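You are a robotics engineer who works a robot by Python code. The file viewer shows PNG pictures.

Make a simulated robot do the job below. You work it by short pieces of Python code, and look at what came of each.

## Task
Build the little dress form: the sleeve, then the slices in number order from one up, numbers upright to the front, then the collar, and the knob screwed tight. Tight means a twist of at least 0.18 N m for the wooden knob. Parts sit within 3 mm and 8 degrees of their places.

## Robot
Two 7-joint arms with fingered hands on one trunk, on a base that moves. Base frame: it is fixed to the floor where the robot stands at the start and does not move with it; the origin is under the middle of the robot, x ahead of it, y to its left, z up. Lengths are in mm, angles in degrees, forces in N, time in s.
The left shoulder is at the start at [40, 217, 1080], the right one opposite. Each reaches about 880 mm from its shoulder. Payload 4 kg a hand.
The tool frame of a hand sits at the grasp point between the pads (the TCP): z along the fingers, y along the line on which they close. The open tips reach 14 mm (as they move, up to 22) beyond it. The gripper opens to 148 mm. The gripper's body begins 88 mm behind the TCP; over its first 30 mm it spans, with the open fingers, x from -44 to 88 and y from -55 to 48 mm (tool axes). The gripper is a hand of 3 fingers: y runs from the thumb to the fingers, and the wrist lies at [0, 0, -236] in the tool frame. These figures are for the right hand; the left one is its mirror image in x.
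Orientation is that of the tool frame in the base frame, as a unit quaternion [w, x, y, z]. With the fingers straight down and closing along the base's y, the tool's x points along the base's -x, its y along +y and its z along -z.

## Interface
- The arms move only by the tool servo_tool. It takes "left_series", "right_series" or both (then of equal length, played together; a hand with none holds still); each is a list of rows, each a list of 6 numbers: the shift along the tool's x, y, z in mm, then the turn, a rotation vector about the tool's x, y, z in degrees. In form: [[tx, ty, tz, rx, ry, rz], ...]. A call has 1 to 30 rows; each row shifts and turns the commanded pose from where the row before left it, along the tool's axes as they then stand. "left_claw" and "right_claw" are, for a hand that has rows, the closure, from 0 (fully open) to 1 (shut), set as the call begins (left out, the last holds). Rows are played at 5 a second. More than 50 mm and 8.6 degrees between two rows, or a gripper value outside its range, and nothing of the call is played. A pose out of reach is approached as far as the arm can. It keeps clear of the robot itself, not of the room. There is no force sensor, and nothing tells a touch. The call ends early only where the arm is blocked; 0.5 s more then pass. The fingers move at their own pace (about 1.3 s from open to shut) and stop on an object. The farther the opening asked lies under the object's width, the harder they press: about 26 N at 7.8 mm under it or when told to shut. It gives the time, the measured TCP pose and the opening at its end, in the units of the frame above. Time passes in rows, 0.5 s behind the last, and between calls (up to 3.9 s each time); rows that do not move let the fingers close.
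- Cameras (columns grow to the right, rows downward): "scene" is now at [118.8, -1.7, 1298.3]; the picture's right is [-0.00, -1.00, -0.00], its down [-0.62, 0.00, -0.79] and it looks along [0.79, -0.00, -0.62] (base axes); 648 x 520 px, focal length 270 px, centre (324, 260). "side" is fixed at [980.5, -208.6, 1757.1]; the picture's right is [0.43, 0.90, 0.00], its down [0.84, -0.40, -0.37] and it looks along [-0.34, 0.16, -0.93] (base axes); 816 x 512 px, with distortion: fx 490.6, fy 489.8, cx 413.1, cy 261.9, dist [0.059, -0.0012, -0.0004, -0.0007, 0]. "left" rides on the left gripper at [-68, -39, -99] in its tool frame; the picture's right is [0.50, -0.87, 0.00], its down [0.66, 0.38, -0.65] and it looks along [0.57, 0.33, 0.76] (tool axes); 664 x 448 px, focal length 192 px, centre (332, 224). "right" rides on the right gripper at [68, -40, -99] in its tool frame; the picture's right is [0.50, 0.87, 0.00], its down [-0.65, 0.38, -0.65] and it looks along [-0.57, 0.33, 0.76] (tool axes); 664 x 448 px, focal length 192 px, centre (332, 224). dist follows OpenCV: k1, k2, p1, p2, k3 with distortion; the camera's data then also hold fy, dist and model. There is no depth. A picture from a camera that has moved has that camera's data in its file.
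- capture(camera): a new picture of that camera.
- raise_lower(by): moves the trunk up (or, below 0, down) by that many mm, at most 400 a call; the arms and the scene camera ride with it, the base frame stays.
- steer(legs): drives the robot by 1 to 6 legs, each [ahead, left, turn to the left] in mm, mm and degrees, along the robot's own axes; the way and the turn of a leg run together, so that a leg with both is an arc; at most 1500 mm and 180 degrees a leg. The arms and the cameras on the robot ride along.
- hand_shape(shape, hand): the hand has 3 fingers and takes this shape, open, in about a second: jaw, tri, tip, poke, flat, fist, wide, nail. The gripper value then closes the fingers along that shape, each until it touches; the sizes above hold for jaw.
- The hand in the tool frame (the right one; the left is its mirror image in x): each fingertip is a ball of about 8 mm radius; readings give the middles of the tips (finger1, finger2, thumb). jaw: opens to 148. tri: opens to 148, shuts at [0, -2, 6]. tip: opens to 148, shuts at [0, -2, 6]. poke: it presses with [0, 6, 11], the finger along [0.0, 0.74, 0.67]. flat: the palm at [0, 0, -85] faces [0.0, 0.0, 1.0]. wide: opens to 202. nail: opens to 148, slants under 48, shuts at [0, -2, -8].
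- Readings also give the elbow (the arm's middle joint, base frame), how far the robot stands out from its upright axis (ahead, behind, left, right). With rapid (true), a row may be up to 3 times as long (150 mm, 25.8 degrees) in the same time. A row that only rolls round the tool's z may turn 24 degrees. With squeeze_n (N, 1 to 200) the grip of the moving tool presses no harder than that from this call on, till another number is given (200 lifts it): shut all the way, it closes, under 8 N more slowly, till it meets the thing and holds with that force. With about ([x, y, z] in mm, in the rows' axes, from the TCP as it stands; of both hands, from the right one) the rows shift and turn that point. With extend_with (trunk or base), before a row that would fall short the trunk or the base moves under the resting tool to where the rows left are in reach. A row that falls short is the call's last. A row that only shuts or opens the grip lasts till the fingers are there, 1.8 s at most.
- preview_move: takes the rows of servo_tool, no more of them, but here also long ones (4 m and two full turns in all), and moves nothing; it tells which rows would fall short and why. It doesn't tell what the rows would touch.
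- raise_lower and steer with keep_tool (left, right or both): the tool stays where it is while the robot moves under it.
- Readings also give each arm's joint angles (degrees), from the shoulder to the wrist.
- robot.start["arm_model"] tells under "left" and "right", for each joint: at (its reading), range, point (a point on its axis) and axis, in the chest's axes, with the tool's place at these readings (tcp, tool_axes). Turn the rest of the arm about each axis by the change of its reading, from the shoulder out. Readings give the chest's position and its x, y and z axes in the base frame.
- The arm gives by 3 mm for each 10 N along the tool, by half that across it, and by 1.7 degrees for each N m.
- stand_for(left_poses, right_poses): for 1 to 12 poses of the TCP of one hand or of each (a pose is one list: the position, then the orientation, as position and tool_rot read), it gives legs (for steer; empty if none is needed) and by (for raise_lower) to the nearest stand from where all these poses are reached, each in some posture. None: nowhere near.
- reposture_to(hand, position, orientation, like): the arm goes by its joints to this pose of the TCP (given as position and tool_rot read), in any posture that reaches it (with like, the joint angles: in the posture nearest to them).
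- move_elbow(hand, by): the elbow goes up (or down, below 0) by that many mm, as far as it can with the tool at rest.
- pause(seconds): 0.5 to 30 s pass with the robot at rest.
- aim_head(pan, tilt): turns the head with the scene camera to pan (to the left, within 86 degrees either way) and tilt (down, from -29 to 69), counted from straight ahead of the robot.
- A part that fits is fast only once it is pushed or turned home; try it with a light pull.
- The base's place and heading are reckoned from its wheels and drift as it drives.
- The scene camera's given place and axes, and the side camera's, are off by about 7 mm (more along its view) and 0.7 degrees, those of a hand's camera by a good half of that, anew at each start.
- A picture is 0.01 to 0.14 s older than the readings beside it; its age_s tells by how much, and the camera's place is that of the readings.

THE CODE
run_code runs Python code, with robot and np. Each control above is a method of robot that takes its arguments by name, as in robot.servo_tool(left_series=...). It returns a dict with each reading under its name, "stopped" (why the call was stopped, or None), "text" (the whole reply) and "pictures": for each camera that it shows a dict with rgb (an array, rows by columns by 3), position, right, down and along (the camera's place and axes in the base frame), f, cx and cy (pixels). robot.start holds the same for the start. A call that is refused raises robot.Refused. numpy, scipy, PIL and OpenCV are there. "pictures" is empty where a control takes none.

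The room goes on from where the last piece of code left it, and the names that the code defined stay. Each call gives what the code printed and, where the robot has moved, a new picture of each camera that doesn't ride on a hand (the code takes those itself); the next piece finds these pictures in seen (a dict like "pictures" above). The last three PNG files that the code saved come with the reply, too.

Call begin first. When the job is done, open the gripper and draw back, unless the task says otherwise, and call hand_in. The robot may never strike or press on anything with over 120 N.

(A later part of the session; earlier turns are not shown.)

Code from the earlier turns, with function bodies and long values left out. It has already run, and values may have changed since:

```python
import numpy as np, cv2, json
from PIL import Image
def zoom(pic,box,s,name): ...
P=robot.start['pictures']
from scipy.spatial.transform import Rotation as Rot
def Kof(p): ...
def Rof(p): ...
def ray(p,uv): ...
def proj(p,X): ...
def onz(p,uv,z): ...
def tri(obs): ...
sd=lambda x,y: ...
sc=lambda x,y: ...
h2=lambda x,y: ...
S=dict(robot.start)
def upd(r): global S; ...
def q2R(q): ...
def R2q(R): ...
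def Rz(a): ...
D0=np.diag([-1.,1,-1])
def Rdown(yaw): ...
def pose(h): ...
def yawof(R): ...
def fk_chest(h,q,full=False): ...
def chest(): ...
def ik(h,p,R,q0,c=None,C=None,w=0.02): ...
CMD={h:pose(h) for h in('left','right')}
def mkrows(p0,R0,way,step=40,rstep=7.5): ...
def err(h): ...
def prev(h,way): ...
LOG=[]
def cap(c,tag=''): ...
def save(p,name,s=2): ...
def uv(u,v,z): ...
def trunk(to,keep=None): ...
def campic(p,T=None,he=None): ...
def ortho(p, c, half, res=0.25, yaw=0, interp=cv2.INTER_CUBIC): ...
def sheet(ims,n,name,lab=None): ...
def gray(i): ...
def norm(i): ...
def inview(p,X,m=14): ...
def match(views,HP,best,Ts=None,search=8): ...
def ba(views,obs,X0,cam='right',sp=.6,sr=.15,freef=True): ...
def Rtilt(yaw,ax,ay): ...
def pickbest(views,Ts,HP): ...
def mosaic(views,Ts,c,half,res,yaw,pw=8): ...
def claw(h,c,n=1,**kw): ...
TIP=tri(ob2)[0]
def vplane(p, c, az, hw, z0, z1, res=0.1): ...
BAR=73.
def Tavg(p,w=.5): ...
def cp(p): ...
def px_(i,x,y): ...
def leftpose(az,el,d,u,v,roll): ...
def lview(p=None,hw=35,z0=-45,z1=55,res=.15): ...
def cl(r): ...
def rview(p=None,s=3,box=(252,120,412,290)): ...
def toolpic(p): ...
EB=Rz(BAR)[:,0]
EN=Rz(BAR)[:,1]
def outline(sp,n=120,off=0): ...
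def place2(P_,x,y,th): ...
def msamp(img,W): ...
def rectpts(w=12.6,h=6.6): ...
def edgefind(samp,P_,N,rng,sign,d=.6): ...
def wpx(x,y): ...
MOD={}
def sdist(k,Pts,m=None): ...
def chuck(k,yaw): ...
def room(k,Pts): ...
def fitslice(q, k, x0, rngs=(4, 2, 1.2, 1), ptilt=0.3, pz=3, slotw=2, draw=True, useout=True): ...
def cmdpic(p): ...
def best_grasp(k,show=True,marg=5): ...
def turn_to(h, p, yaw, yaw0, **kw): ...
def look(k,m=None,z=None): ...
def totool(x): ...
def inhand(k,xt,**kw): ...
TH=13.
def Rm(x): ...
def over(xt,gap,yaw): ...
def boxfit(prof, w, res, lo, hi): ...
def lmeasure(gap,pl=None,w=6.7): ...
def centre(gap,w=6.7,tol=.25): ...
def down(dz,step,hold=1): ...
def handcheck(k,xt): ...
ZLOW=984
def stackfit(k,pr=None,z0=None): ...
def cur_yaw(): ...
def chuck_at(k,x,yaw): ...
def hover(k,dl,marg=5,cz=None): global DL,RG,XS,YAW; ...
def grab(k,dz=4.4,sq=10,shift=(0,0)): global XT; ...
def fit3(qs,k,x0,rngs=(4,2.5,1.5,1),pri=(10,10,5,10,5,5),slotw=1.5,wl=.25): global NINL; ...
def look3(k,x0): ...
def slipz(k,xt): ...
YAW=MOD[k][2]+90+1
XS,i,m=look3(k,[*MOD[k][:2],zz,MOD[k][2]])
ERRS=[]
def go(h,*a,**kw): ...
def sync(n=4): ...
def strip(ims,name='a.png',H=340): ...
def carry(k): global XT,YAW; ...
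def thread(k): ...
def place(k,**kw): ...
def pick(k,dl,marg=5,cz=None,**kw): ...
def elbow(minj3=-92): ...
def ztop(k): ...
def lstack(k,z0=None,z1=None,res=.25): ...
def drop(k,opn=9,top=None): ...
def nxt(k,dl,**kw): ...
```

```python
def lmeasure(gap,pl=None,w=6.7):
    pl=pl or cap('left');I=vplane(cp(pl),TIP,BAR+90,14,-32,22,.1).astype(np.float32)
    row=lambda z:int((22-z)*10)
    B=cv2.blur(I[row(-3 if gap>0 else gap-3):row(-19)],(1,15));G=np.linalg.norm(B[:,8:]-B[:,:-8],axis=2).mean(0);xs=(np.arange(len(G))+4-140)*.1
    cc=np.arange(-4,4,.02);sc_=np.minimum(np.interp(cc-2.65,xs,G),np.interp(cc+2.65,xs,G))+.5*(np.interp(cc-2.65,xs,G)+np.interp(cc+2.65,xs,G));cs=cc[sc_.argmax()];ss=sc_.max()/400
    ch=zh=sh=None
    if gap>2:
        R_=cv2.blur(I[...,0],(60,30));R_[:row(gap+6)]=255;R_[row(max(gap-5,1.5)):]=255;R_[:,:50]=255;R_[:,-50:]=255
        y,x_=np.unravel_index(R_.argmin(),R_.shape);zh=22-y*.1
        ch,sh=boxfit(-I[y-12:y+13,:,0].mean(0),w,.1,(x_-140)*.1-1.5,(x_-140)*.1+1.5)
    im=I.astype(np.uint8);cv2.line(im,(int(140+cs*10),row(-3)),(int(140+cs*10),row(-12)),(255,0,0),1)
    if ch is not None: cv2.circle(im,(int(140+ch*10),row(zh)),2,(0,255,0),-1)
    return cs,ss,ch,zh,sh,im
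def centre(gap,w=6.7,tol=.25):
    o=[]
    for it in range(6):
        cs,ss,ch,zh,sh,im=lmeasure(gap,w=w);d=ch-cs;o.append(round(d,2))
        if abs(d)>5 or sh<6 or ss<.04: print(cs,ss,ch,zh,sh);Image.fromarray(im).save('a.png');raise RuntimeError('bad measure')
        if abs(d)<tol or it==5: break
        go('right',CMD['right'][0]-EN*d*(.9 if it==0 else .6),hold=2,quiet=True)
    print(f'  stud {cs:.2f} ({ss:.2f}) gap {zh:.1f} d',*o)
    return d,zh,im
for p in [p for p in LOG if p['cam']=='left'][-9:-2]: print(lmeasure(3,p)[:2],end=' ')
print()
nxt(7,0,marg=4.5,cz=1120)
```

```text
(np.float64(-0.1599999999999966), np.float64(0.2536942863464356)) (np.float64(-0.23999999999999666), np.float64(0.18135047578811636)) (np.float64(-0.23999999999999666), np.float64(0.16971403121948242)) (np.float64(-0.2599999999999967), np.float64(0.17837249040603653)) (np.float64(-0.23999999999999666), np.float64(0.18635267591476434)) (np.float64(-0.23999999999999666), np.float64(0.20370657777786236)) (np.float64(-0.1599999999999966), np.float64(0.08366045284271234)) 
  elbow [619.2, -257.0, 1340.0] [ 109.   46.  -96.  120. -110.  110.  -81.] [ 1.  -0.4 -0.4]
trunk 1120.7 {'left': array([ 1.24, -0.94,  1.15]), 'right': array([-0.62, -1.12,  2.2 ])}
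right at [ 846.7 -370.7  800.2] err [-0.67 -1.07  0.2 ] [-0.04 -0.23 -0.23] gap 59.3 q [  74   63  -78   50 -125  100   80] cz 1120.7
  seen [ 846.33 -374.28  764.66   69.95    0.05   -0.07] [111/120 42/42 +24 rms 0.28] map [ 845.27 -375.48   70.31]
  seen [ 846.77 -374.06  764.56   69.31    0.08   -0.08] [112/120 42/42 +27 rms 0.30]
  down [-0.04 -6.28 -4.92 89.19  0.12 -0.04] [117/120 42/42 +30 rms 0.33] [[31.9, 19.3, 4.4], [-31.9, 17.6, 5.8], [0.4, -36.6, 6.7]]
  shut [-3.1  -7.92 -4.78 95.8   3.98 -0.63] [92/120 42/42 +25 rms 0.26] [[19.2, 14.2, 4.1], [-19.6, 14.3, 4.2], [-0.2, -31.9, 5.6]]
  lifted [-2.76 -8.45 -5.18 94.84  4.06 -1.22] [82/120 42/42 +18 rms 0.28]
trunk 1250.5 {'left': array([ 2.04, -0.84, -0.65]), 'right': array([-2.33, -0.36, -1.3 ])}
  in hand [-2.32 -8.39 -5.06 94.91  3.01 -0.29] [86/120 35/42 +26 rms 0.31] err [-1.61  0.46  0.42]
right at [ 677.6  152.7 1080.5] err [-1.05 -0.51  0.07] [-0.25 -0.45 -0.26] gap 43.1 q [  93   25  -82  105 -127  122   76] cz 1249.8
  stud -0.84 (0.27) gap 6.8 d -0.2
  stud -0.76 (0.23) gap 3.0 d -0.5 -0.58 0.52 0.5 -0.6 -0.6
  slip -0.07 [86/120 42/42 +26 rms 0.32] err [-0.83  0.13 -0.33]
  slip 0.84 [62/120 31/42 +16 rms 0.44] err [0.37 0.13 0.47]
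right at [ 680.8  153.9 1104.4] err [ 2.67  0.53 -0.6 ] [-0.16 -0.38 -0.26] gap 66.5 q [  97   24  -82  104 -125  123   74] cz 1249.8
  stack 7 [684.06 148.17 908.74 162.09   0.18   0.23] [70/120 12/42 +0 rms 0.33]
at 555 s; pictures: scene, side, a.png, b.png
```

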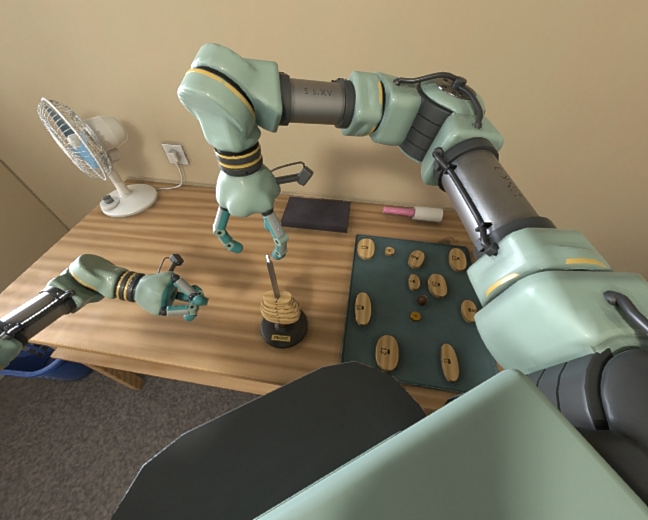

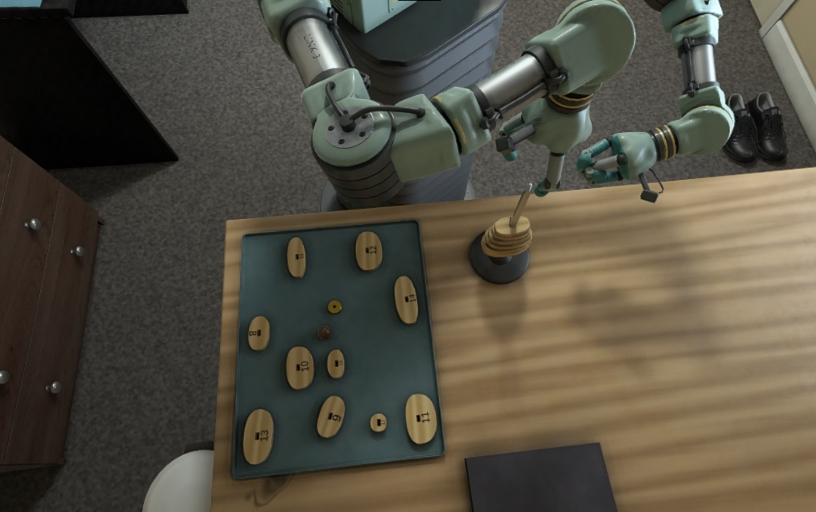

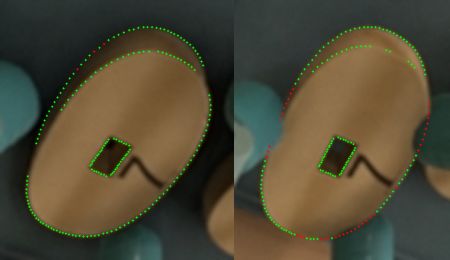

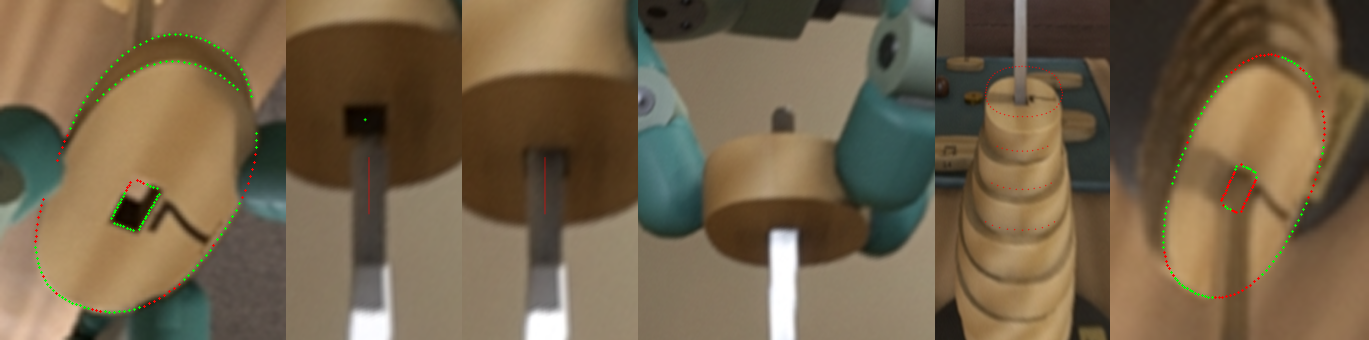

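```python
def carry(k):
    global YAW,XT
    xt=XT;yp=BAR+90-xt[3];yp=(yp+30)%360-30
    p=CMD['right'][0];go('right',[p[0],p[1],860],quiet=True)
    ym=(YAW+yp)/2
    turn_to('right',[*(p[:2]*.4+np.array([650,-60])*.6),1000],ym,YAW,quiet=True)
    trunk(1250,keep='both')
    turn_to('right',[660,-10,1120],yp,ym,quiet=True,hold=1);YAW=yp
    go('right',[*over(xt,0,yp)[:2],1120],quiet=True,hold=1)
    go('right',over(xt,25,yp),step=15,hold=2,quiet=True);sync(3)
    x,m=handcheck(k,xt)
    if np.abs(x-xt)[:3].max()>2.5 or np.abs(x[4:]).max()>6: Image.fromarray(m).save('a.png');raise RuntimeError('slice moved or tilted')
    XT=xt=np.r_[x[:4],(x[4:]+xt[4:])/2];YAW=yp=yp+((BAR+90-xt[3]-yp+180)%360-180)
    t=xt[4:]*(.8 if np.linalg.norm(xt[4:])>1.3 else 0)
    Rw=Rz(yp)@Rot.from_rotvec(-np.radians([*t,0])).as_matrix()
    go('right',TIP+[0,0,8+TH]-Rw@xt[:3],Rw@D0,step=5,hold=2)
    return m
def thread(k):
    d,zh,im=centre(7,tol=.7);ims=[im]
    down(zh-3.2,2,2);d,zh,im=centre(3,tol=.6);ims=[im]
    down(zh+4,1.5);ims.append(lmeasure(-4)[-1]);s,m=slipz(k,XT)
    if s>1.0: strip(ims+[m]);raise RuntimeError('caught at the tip')
    down(13,4,0);down(min(15,CMD['right'][0][2]-(ztop(k-1)+20)),2);s,m=slipz(k,XT);ims.append(lview(None,35,-55,25,.2))
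    if s>1.4: strip(ims+[m]);raise RuntimeError('caught at the taper')
    return ims
def nxt(k,dl,**kw):
    go('right',[660,20,1110],cur_yaw(),quiet=True);elbow()
    pick(k,dl,**kw);place(k)
nxt(8,0,marg=4.5,sq=7)
```

```text
elbow [615.3, -258.0, 1345.3] [ 112.   46.  -99.  121. -108.  107.   76.] [ 0.2 -2.5  0. ]
right at [ 629.7 -390.7  798.1] err [ 0.01 -1.94 -1.9 ] [-0.16 -0.2  -0.21] gap 60.2 q [  89   89 -133   94 -108   53  -60] cz 1251.4
  seen [ 632.84 -381.9   766.94  247.87    0.06    0.1 ] [120/120 42/42 +22 rms 0.29] map [ 632.14 -382.61  248.2 ]
  seen [ 633.34 -382.22  767.05  247.45    0.05    0.1 ] [118/120 42/42 +20 rms 0.29]
  down [ 0.55 -5.09 -6.06 89.84  0.02 -0.13] [106/120 42/42 +33 rms 0.32] [[34.2, 18.9, 6.3], [-31.6, 18.7, 4.8], [0.5, -37.9, 6.0]]
Traceback (most recent call last):
  File "code54", line 30, in <module>
    nxt(8,0,marg=4.5,sq=7)
    ~~~^^^^^^^^^^^^^^^^^^^
  File "code54", line 29, in nxt
    pick(k,dl,**kw);place(k)
    ~~~~^^^^^^^^^^^
  File "code48", line 39, in pick
    sync();m=hover(k,dl,marg,cz);ims=grab(k,**kw);strip([ims[0],ims[2]],'a.png',260)
                                     ~~~~^^^^^^^^
  File "code43", line 36, in grab
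    if xt[2]<-dz-1.5: Image.fromarray(m0[0]).save('a.png');raise RuntimeError('hand stands high')
                                                           ^^^^^^^^^^^^^^^^^^^^^^^^^^^^^^^^^^^^^^
RuntimeError: hand stands high
at 568 s; pictures: scene, side, a.png
```

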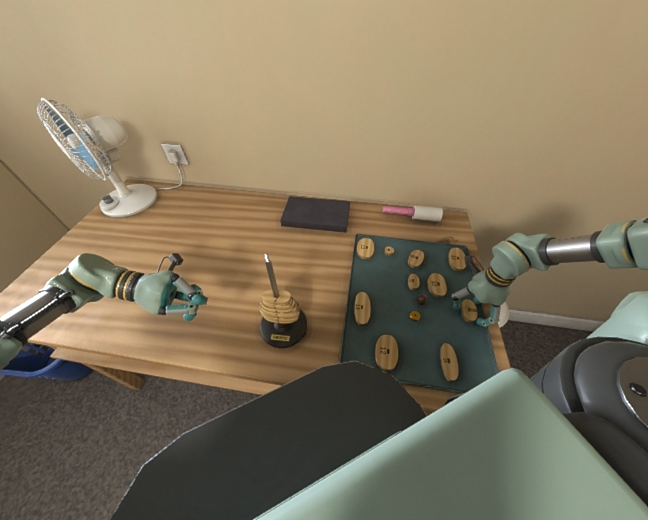

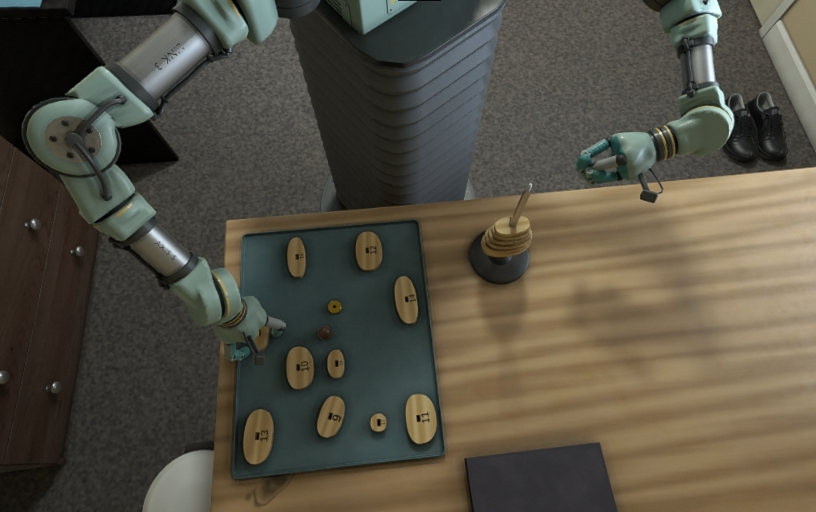

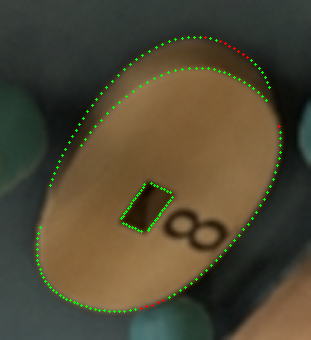

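```python
print(err('right'))
def grab(k,dz=4.2,sq=10,shift=(0,0)):
    global XT
    x=XS;c_=chuck_at(k,x,YAW)[0]+(Rdown(YAW)@[*shift,0])[:2]
    go('right',[*c_,x[2]+dz],step=4,hold=2,quiet=True)
    for it in range(3):
        x,i,m0=look3(k,x);xt=totool(x);print('  down',xt,i)
        if xt[2]>-dz-.7 or it==2: break
        down(min(1.2,-xt[2]-dz),2,2)
    if xt[2]<-dz-1.3: Image.fromarray(m0[0]).save('a.png');raise RuntimeError('hand stands high')
    claw('right',1,6 if sq>=8 else 9,squeeze_n=sq)
    xt[1]-=2
    xt,i,m1=fit3([toolpic(cap('right'))],k,xt,rngs=(8,6,5,4,2.5,1.5,1),pri=(20,20,2,20,2,2));print('  shut',xt,i,S['right_fingertips'])
    if NINL<65: strip(m0+m1);raise RuntimeError('lost the slice in the picture')
    go('right',CMD['right'][0]+[0,0,8],step=4,quiet=True);go('right',CMD['right'][0]+[0,0,22],step=11,hold=1,quiet=True)
    xt,i,m2=fit3([toolpic(cap('right'))],k,xt,rngs=(3,2,1.5,1));print('  lifted',xt,i);XT=xt
    if NINL<60: strip(m0+m1+m2);raise RuntimeError('lost the slice in the picture')
    return m0+m1+m2
k=8;ims=grab(k,sq=7);strip(ims,'a.png',260)
```

```text
(array([ 0.66, -1.37, -0.05]), array([-0.16, -0.2 ,  0.11]))
  down [ 0.   -5.75 -5.27 89.81  0.02 -0.12] [112/120 42/42 +28 rms 0.33]
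  down [ 0.12 -5.15 -4.44 89.8   0.02 -0.14] [110/120 42/42 +31 rms 0.35]
  shut [ 1.96 -7.56 -4.74 87.13  1.05 -0.4 ] [95/120 42/42 +32 rms 0.29] [[23.8, 15.2, 5.0], [-25.0, 14.7, 4.6], [-0.1, -32.2, 5.8]]
  lifted [ 1.81 -7.82 -4.43 87.08 -0.16 -0.27] [86/120 42/42 +24 rms 0.28]
at 576 s; pictures: scene, side, a.png
```

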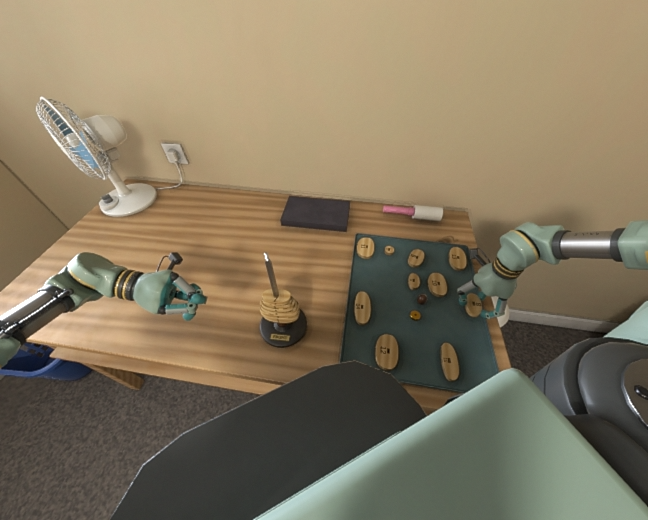

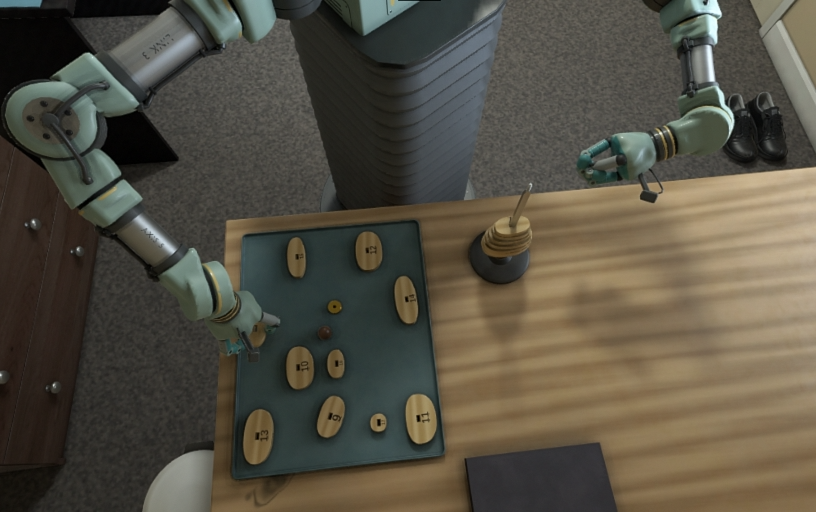

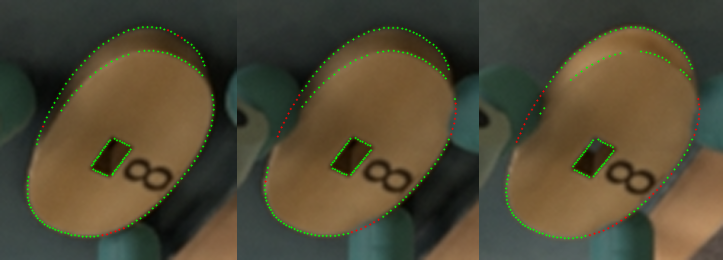

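```python
place(8)
go('right',[660,20,1110],cur_yaw(),quiet=True);elbow()
pick(9,0,cz=1130,sq=7)
```

```text
in hand [ 2.33 -7.71 -5.14 87.74  1.05 -0.64] [88/120 36/42 +31 rms 0.25] err [-1.28 -0.08  0.16]
right at [ 677.4  146.7 1078.8] err [-0.12 -0.93 -1.71] [-0.07  0.09  0.36] gap 46.0 q [  97   26  -87  106 -120  115   71] cz 1249.4
  stud -0.66 (0.27) gap 6.0 d -0.6
  stud -0.64 (0.23) gap 2.7 d -0.7 0.18
  slip -0.05 [93/120 41/42 +32 rms 0.33] err [-0.02 -1.31 -2.61]
  slip 1.42 [54/120 4/42 +0 rms 0.34] err [ 0.98 -2.01 -1.81]
Traceback (most recent call last):
  File "code56", line 2, in <module>
    place(8)
    ~~~~~^^^
  File "code48", line 37, in place
    m=carry(k);ims=[m]+thread(k)+drop(k,**kw);strip(ims,'b.png')
                       ~~~~~~^^^
  File "code54", line 25, in thread
    if s>1.4: strip(ims+[m]);raise RuntimeError('caught at the taper')
                             ^^^^^^^^^^^^^^^^^^^^^^^^^^^^^^^^^^^^^^^^^
RuntimeError: caught at the taper
at 595 s; pictures: scene, side, a.png
```

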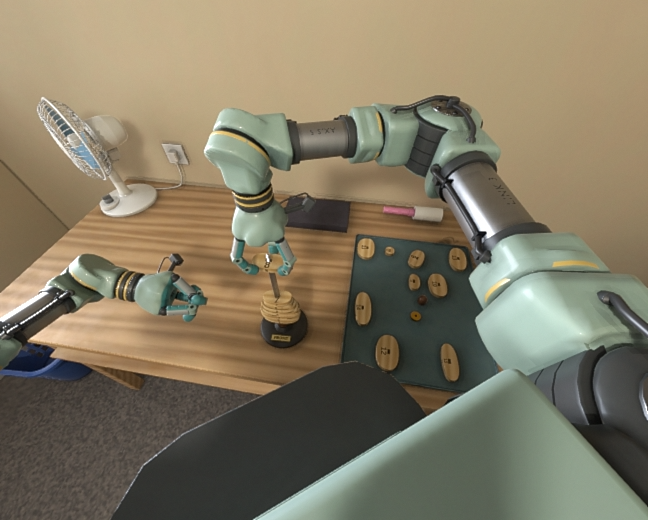

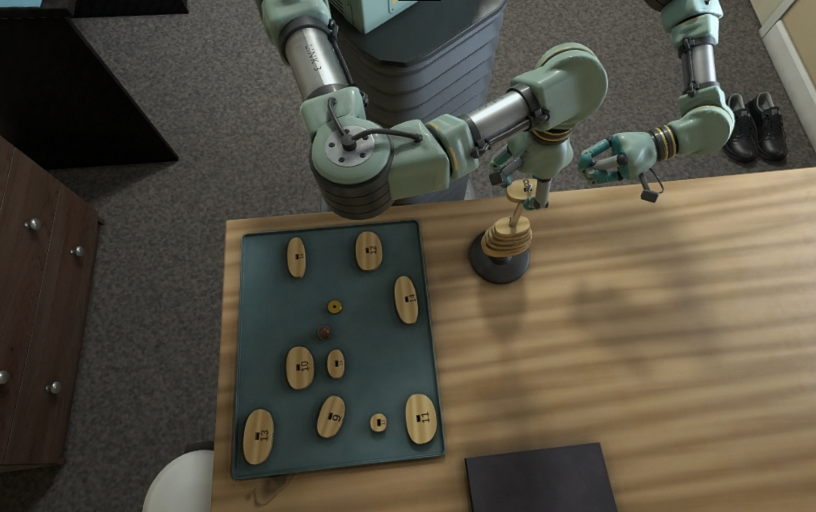

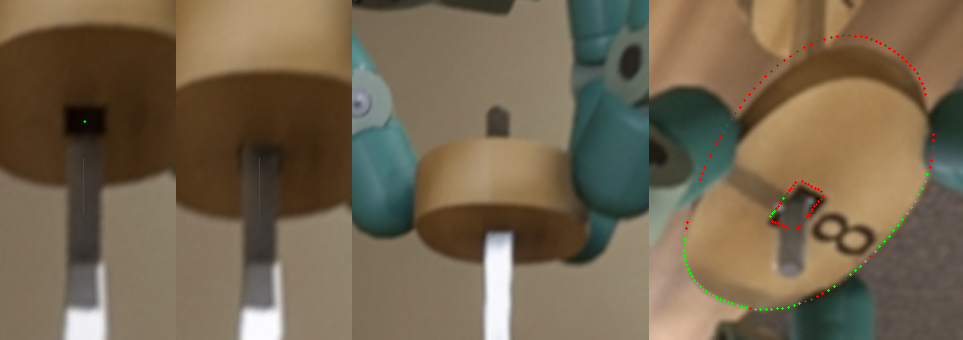

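```python
x,m=handcheck(8,XT);ims=[m]
down(10,2);x2,m=handcheck(8,x);ims+=[m,lview(None,35,-65,15,.2)];strip(ims)
```

```text
in hand [ 4.73 -6.22 -5.8  85.86 -0.88 -0.46] [89/120 32/42 +31 rms 0.26] err [ 0.98 -2.01 -1.81]
  in hand [ 4.65 -6.49 -5.74 85.65 -0.35 -1.01] [87/120 27/42 +31 rms 0.31] err [ 0.78 -1.21  0.09]
at 596 s; pictures: scene, side, a.png
```

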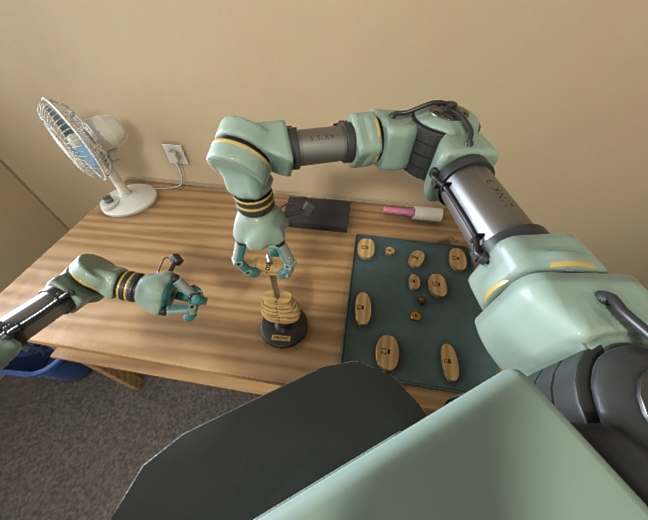

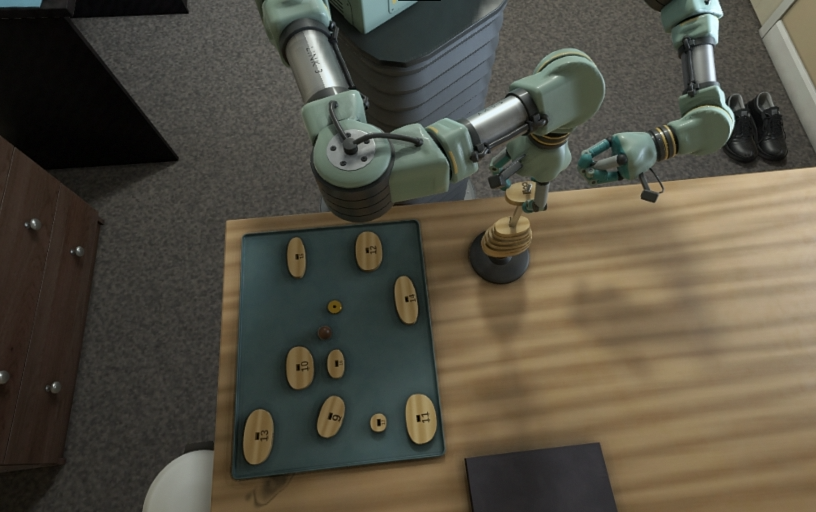

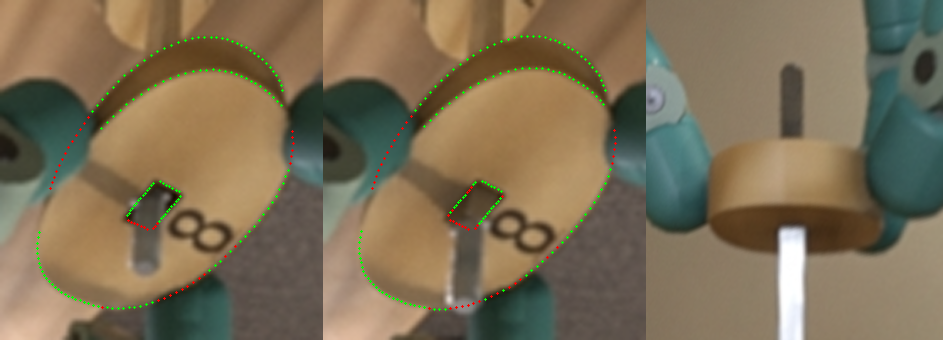

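```python
ims=drop(8);strip(ims,'b.png')
def sideshift():
    a=gray(P['side']['rgb']);b=gray(cap('side')['rgb']);o=[]
    for nm,(x0,y0,x1,y1) in dict(base=(464,255,500,290),tray=(425,435,455,465),tray2=(225,455,255,485)).items():
        W=np.eye(2,3,dtype=np.float32)
        try: cv2.findTransformECC(a[y0:y1,x0:x1],b[y0:y1,x0:x1],W,cv2.MOTION_TRANSLATION);o.append(f'{nm} {W[:,2]*2}')
        except Exception as e: o.append(nm+' ?')
    print('  moved (mm):',*o)
sideshift()
_thread=thread
def thread(k):
    d,zh,im=centre(7,tol=.7);ims=[im]
    down(zh-3.2,2,2)
    e=np.mean(ERRS[-3:],0)@EB;go('right',CMD['right'][0]-EB*e*.7,hold=2,quiet=True)
    d,zh,im=centre(3,tol=.6);ims=[im]
    down(zh+4,1.5);ims.append(lmeasure(-4)[-1]);s,m=slipz(k,XT)
    if s>1.0: strip(ims+[m]);raise RuntimeError('caught at the tip')
    down(13,4,0);down(min(15,CMD['right'][0][2]-(ztop(k-1)+20)),2);x,m=handcheck(k,XT);ims.append(lview(None,35,-55,25,.2))
    if x[2]-XT[2]>2.2: strip(ims+[m]);raise RuntimeError('caught at the taper')
    return ims
go('right',[660,20,1110],cur_yaw(),quiet=True);elbow()
pick(9,0,cz=1130,sq=8)
```

```text
right at [ 675.6  145.  1105.4] err [-1.32 -2.81  0.4 ] [-0.07  0.09  0.36] gap 68.5 q [ 100   26  -87  105 -118  117   70] cz 1249.4
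  stack 8 [685.19 148.99 920.35 163.2    0.71   0.77] [76/120 13/42 +0 rms 0.36]
  moved (mm): base [2.83 1.4 ] tray [0.28 0.56] tray2 [-1.93 -1.76]
  elbow [616.9, -259.0, 1344.3] [ 111.   46.  -98.  121. -108.  108.   68.] [ 0.2 -2.6 -0.6]
trunk 1129.0 {'left': array([ 0.04, -1.54,  0.45]), 'right': array([-1.2 , -0.45,  1.4 ])}
right at [ 853.1 -305.9  801.5] err [2.93 0.19 1.5 ] [ 0.29  0.14 -0.17] gap 67.3 q [  83   62  -97   60 -113   92  116] cz 1129.0
  seen [ 844.34 -311.88  763.86   50.27   -0.02   -0.06] [112/120 42/42 +21 rms 0.24] map [ 845.51 -311.69   50.18]
  seen [ 847.04 -311.87  763.14   50.46   -0.03   -0.06] [113/120 42/42 +26 rms 0.25]
  down [-0.39 -7.61 -3.65 90.22  0.03 -0.11] [109/120 42/42 +29 rms 0.28]
  shut [ 2.46 -6.68 -3.83 88.31  1.21 -0.84] [92/120 42/42 +29 rms 0.26] [[26.4, 16.8, 5.5], [-28.4, 18.1, 5.4], [-0.9, -34.2, 6.4]]
  lifted [ 2.69 -7.98 -4.16 88.32  2.46  0.11] [96/120 42/42 +17 rms 0.27]
at 625 s; pictures: scene, side, b.png, a.png
```

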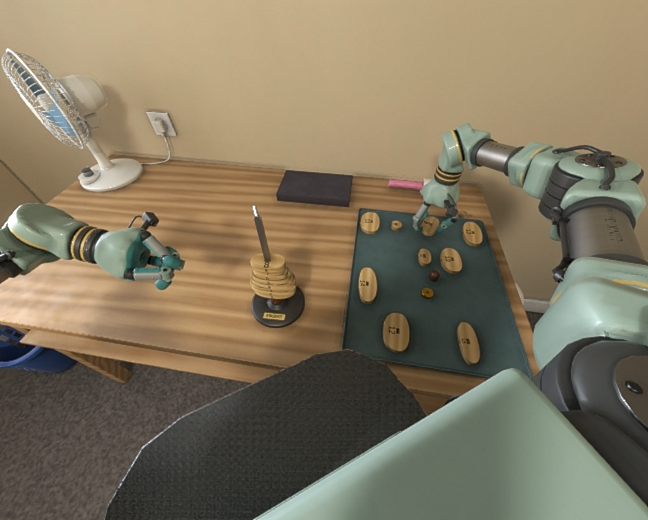

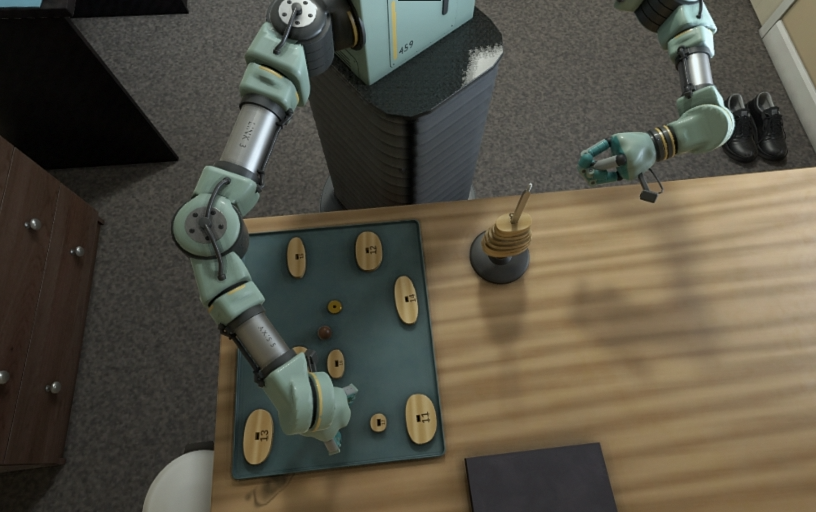

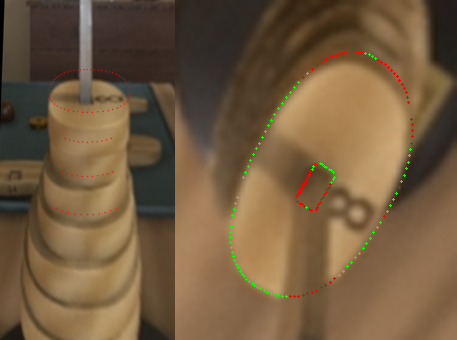

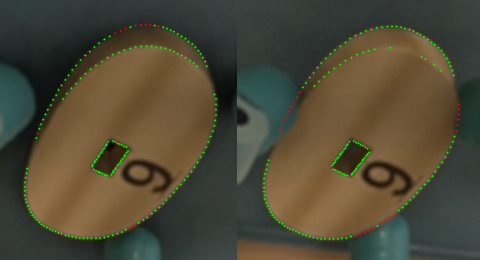

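```python
s_=cap('side');ims=[]
for im in (P['side']['rgb'],s_['rgb']):
    c=cv2.resize(im[175:290,460:545],None,fx=7,fy=7,interpolation=cv2.INTER_CUBIC)
    for x in (63,483): cv2.line(c,(x,0),(x,800),(255,0,0),1)
    for y in (63,756): cv2.line(c,(0,y),(600,y),(255,0,0),1)
    ims.append(c)
sheet(ims,2,'a.png')
```

```text
at 625 s; pictures: a.png
```

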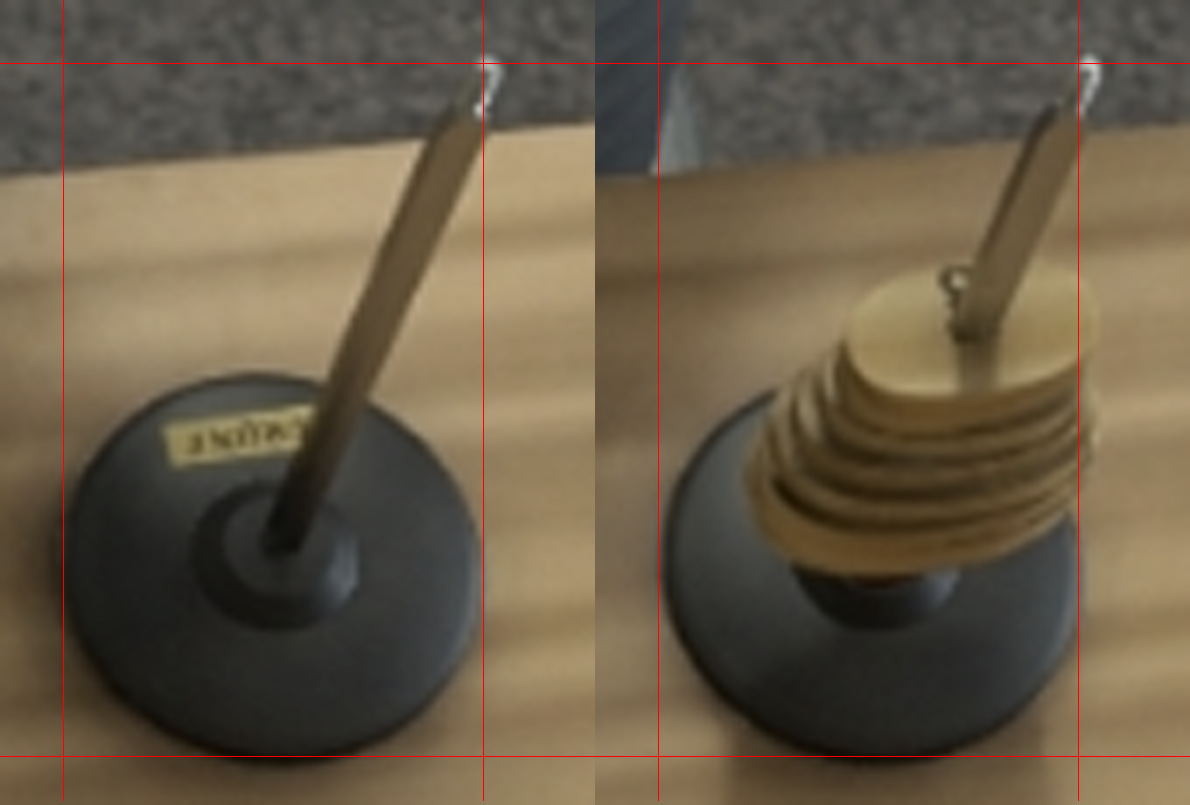

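```python
place(9)
nxt(10,0,sq=8)
```

```text
trunk 1251.3 {'left': array([ 0.34, -1.34, -0.95]), 'right': array([-0.41, -0.67, -0.7 ])}
  in hand [ 4.42 -6.17 -4.75 84.91  0.99 -0.69] [87/120 36/42 +31 rms 0.27] err [ 0.07  0.66 -0.64]
right at [ 679.   146.1 1079.9] err [ 0.48  1.18 -0.09] [ 0.2  -0.13 -0.27] gap 51.6 q [ 103   26  -95  107 -114  106   74] cz 1249.3
  stud -0.36 (0.28) gap 7.2 d -1.5 0.32
  stud -0.36 (0.24) gap 2.4 d 0.32
  slip -0.10 [86/120 37/42 +30 rms 0.30] err [-0.33  0.03 -0.29]
  in hand [ 4.74 -5.92 -4.87 84.38  1.34 -0.57] [93/120 28/42 +31 rms 0.27] err [ 1.27  1.93 -1.19]
right at [ 677.5  146.3 1104.3] err [ 0.47  1.63 -0.7 ] [ 0.11 -0.2  -0.27] gap 74.5 q [ 106   26  -94  106 -112  108   72] cz 1249.3
  stack 9 [685.25 146.06 933.55 167.49  -0.25  -0.54] [79/120 19/42 +0 rms 0.39]
right at [ 733.1 -327.   797.6] err [-1.42 -0.26 -2.4 ] [ 0.    0.   -0.26] gap 74.5 q [  66   74 -100   81 -110   65  113] cz 1252.6
  seen [ 733.13 -334.64  765.58   73.11   -0.02   -0.1 ] [116/120 42/42 +22 rms 0.24] map [ 732.03 -335.13   73.46]
  seen [ 732.8  -333.91  765.3    72.81   -0.04   -0.1 ] [120/120 42/42 +25 rms 0.24]
  down [ -0.46 -10.21  -4.39  89.65  -0.01  -0.17] [120/120 42/42 +28 rms 0.27]
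  shut [ -1.4  -10.37  -4.51  92.05   0.32  -0.98] [99/120 42/42 +26 rms 0.24] [[28.5, 18.3, 5.0], [-29.1, 17.6, 5.5], [-0.1, -40.4, 6.3]]
  lifted [ -1.38 -10.46  -4.34  92.01  -0.31  -0.5 ] [99/120 42/42 +7 rms 0.29]
  in hand [ -0.99 -10.51  -4.8   91.9    0.51  -0.4 ] [91/120 36/42 +27 rms 0.29] err [-0.13 -0.36  0.42]
right at [ 676.1  152.9 1080.9] err [0.15 0.63 0.72] [-0.16  0.03 -0.22] gap 59.4 q [  99   25  -91  106 -117  110   79] cz 1257.4
  stud -0.54 (0.27) gap 6.7 d -0.82 -0.8 0.08
  stud -0.54 (0.24) gap 3.9 d -0.12
  slip -0.06 [86/120 41/42 +27 rms 0.32] err [ 1.29 -1.29 -0.08]
  in hand [ 0.15 -8.96 -4.89 89.96 -0.52 -1.09] [90/120 24/42 +28 rms 0.30] err [1.99 0.01 0.02]
right at [ 677.4  151.6 1106.1] err [ 2.59 -1.09  1.1 ] [-0.09 -0.07 -0.22] gap 81.7 q [ 102   25  -91  105 -115  112   77] cz 1257.4
  stack 10 [685.07 147.5  945.09 165.42   0.44  -0.51] [86/120 22/42 +0 rms 0.37]
at 702 s; pictures: scene, side, a.png, b.png
```

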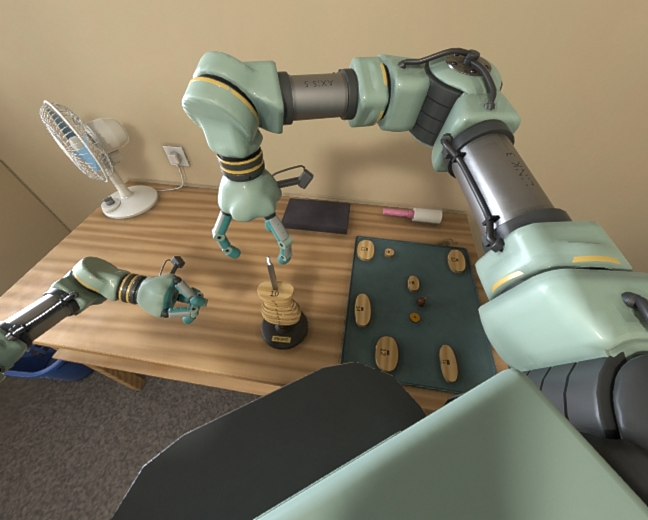

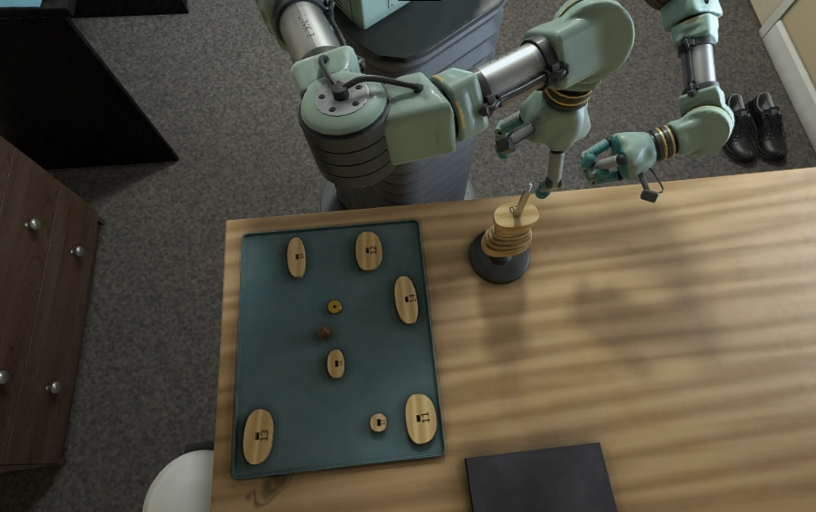

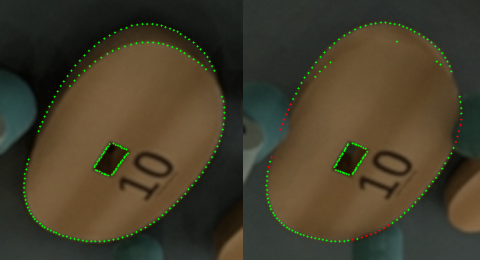

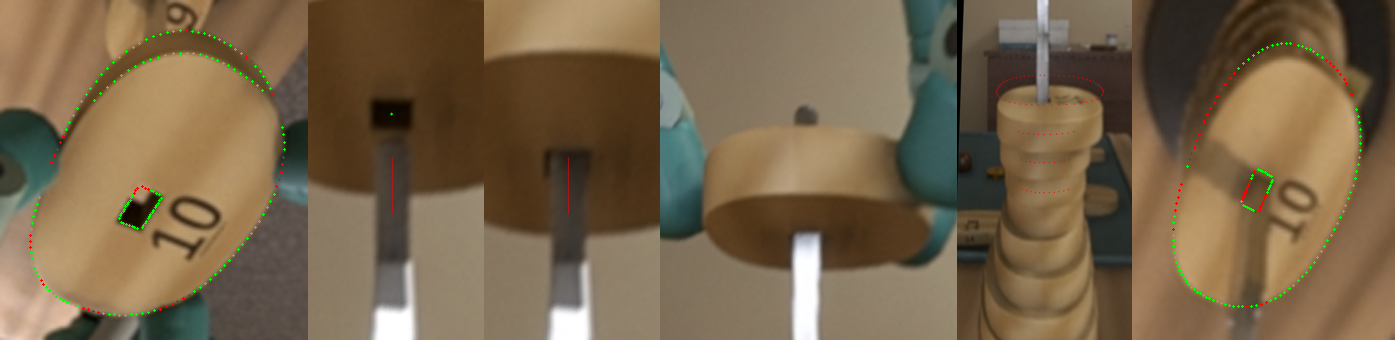

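```python
o=[a for a in best_grasp(11,marg=3) if -30<=a[0]<=30];print([tuple(float(b) for b in a) for a in o])
pl=cap('left');im=vplane(cp(pl),TIP,BAR+90,45,-150,8,.15)
for z in range(-150,1,10): cv2.line(im,(0,int((8-z)/.15)),(25,int((8-z)/.15)),(255,0,0),1);cv2.putText(im,f'{TIP[2]+z:.0f}',(27,int((8-z)/.15)+4),0,.4,(255,255,0),1)
Image.fromarray(im).save('a.png');print(cp(pl)['position']-TIP)
x,i,m=fit3([cp(pl)],10,[TIP[0],TIP[1],941,164,0,0],rngs=(3,2,1.2,1),pri=(2,2,10,5,1.5,1.5),slotw=0);print(x,i)
```

```text
[(-30.0, 42.9, 26.0, 170.0, -0.9, 1.6), (-27.0, 42.9, 25.0, 169.0, -0.5, 1.9), (-24.0, 42.9, 26.0, 168.0, -0.0, 2.4), (-21.0, 43.0, 28.0, 167.0, 0.6, 2.9), (-18.0, 43.1, 28.0, 165.0, 1.4, 3.6), (-15.0, 43.2, 28.0, 162.0, 2.3, 4.4), (-12.0, 43.3, 28.0, 160.0, 3.5, 5.4), (-9.0, 43.4, 28.0, 156.0, 4.8, 6.6), (-6.0, 43.5, 27.0, 153.0, 6.4, 8.1), (-3.0, 43.5, 26.0, 149.0, 8.2, 9.8), (0.0, 43.6, 24.0, 144.0, 7.9, 9.5), (3.0, 43.5, 26.0, 149.0, 6.0, 7.7), (6.0, 43.5, 27.0, 153.0, 4.4, 6.2), (9.0, 43.4, 28.0, 156.0, 2.9, 4.9), (12.0, 43.3, 28.0, 160.0, 1.8, 3.9), (15.0, 43.2, 28.0, 162.0, 0.8, 3.0), (18.0, 43.1, 28.0, 165.0, 0.0, 2.3), (21.0, 43.0, 28.0, 167.0, -0.6, 1.8), (24.0, 42.9, 26.0, 168.0, -1.0, 1.4), (27.0, 42.9, 25.0, 169.0, -1.4, 1.2), (30.0, 42.9, 26.0, 170.0, -1.7, 1.0)]
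[ 58.21 190.64 -72.34]
[685.05 145.6  940.23 163.45  -1.02  -0.11] [92/120 25/42 +29 rms 0.29]
at 702 s; pictures: a.png
```

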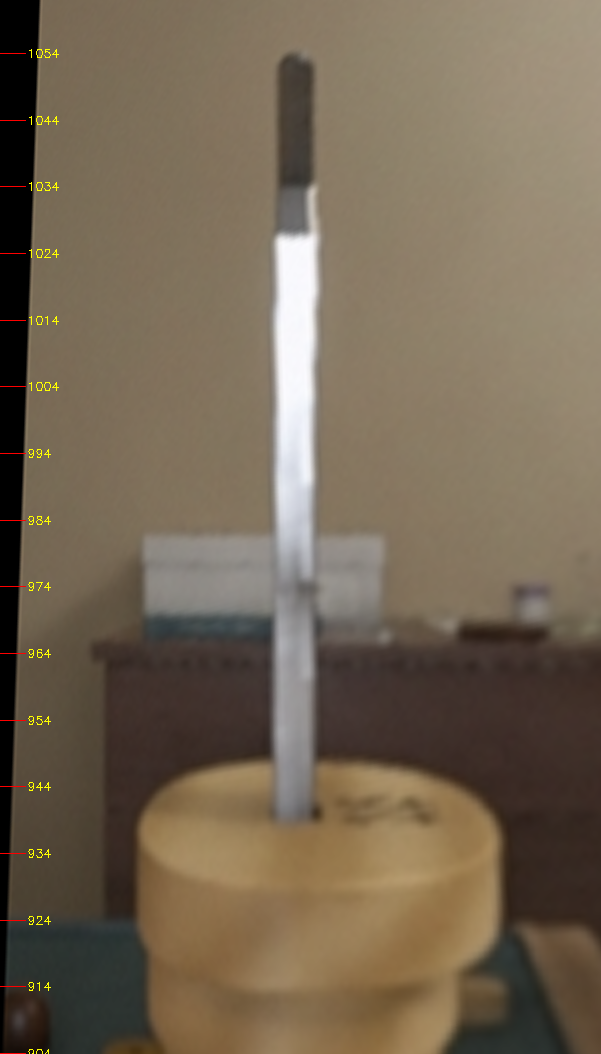

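```python
def ztop(k): return 942.+TH*(k-10)
go('right',[660,20,1110],cur_yaw(),quiet=True);elbow()
sync();k=11;m=hover(k,-1.5,marg=3,cz=1090)
p=cap('right');strip([m,(ortho(cmdpic(p),[*XS[:2],756],(70,60),.25,-19.7)*1.5).clip(0,255).astype(np.uint8)],H=480);print(S['right_fingertips'])
```

```text
elbow [611.7, -260.8, 1362.8] [ 114.   46. -103.  121. -106.  103.   75.] [-0.4 -3.6  1. ]
trunk 1088.5 {'left': array([-0.36,  0.66, -0.25]), 'right': array([-0.99,  2.28, -0.4 ])}
right at [ 925.2 -149.6  801. ] err [-0.95  0.21  1.  ] [ 0.05 -0.36  0.16] gap 76.0 q [  90   39 -105   45 -108   95  100] cz 1088.5
  seen [ 922.54 -160.85  763.44   71.01   -0.04   -0.02] [109/120 42/42 +17 rms 0.25] map [ 921.9  -160.31   72.  ]
  seen [ 923.05 -161.55  764.23   71.27   -0.02   -0.09] [111/120 41/42 +22 rms 0.27]
[[40.7, 23.1, 4.4], [-40.5, 22.9, 6.1], [0.2, -46.1, 5.9]]
at 718 s; pictures: scene, side, a.png
```

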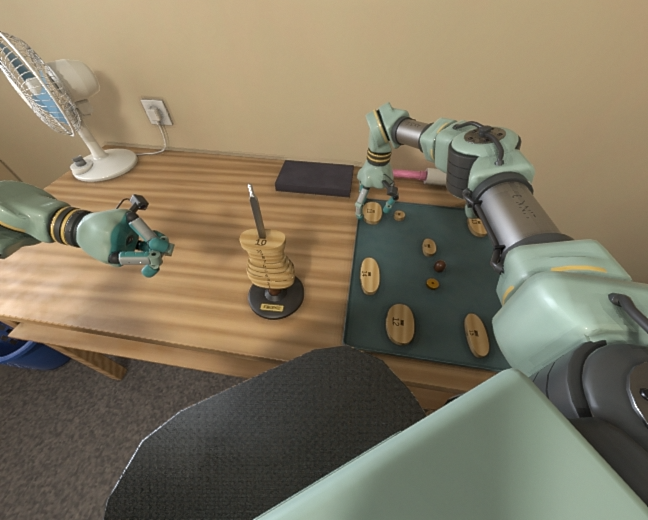

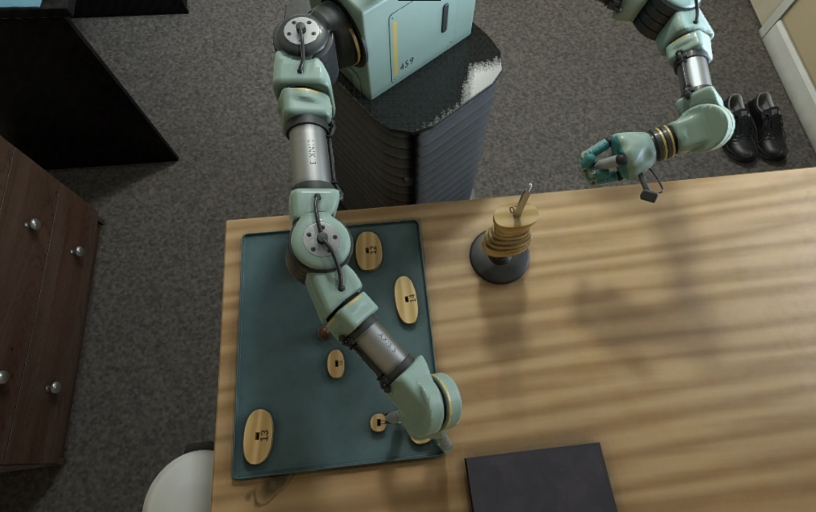

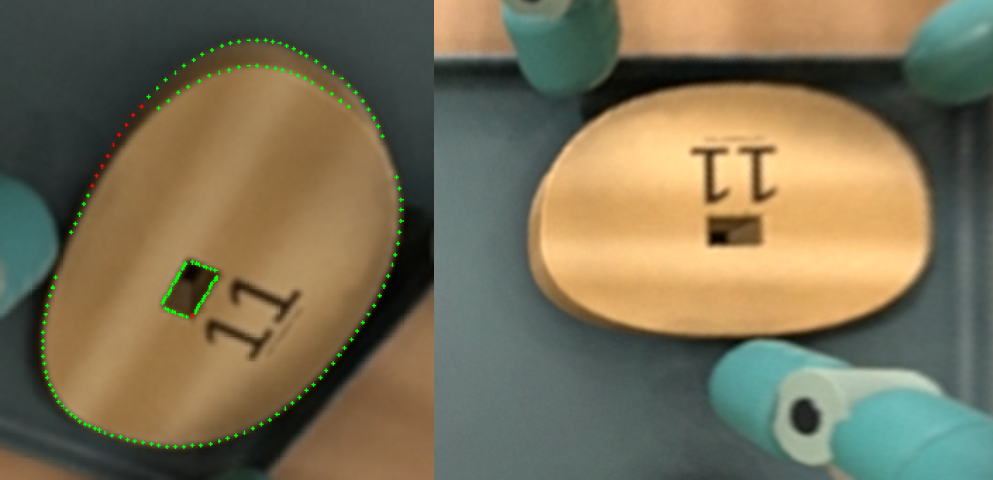

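```python
ims=grab(11,sq=8);strip(ims,'a.png',260)
place(11)
```

```text
down [ -0.79 -10.96  -4.28  91.6    0.04  -0.11] [108/120 42/42 +25 rms 0.31]
  shut [ -1.88 -11.15  -4.52  94.07   0.3   -0.67] [94/120 42/42 +24 rms 0.27] [[32.9, 20.4, 6.1], [-33.0, 20.2, 5.0], [-0.4, -41.6, 7.2]]
  lifted [ -2.63 -11.    -5.44  97.16  -1.44  -0.71] [92/120 36/42 +20 rms 0.31]
trunk 1249.4 {'left': array([1.54, 0.06, 0.55]), 'right': array([-1.13,  1.47, -0.1 ])}
  in hand [ -1.78 -10.13  -5.41  97.95  -0.65   0.05] [86/120 41/42 +22 rms 0.31] err [ 0.78  0.95 -0.19]
right at [ 678.8  154.9 1082.3] err [1.66 1.09 1.52] [-0.1  -0.06 -0.22] gap 63.7 q [ 107   24 -100  105 -107  100   88] cz 1250.0
  stud -0.66 (0.27) gap 8.5 d -1.4 -0.68
  stud -0.74 (0.20) gap 2.3 d 0.2
  slip 0.17 [94/120 42/42 +24 rms 0.34] err [-0.82  2.03 -0.08]
  in hand [ -0.67 -10.18  -5.83  97.46  -0.13   0.45] [93/120 28/42 +25 rms 0.32] err [0.78 2.63 0.62]
right at [ 675.8  155.1 1104.6] err [ 0.08  1.63 -0.4 ] [-0.1  -0.06 -0.22] gap 89.1 q [ 109   24  -99  104 -105  102   86] cz 1249.1
  stack 11 [686.24 148.21 953.51 162.84   0.43  -1.04] [86/120 18/42 +0 rms 0.29]
at 756 s; pictures: scene, side, a.png, b.png
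```

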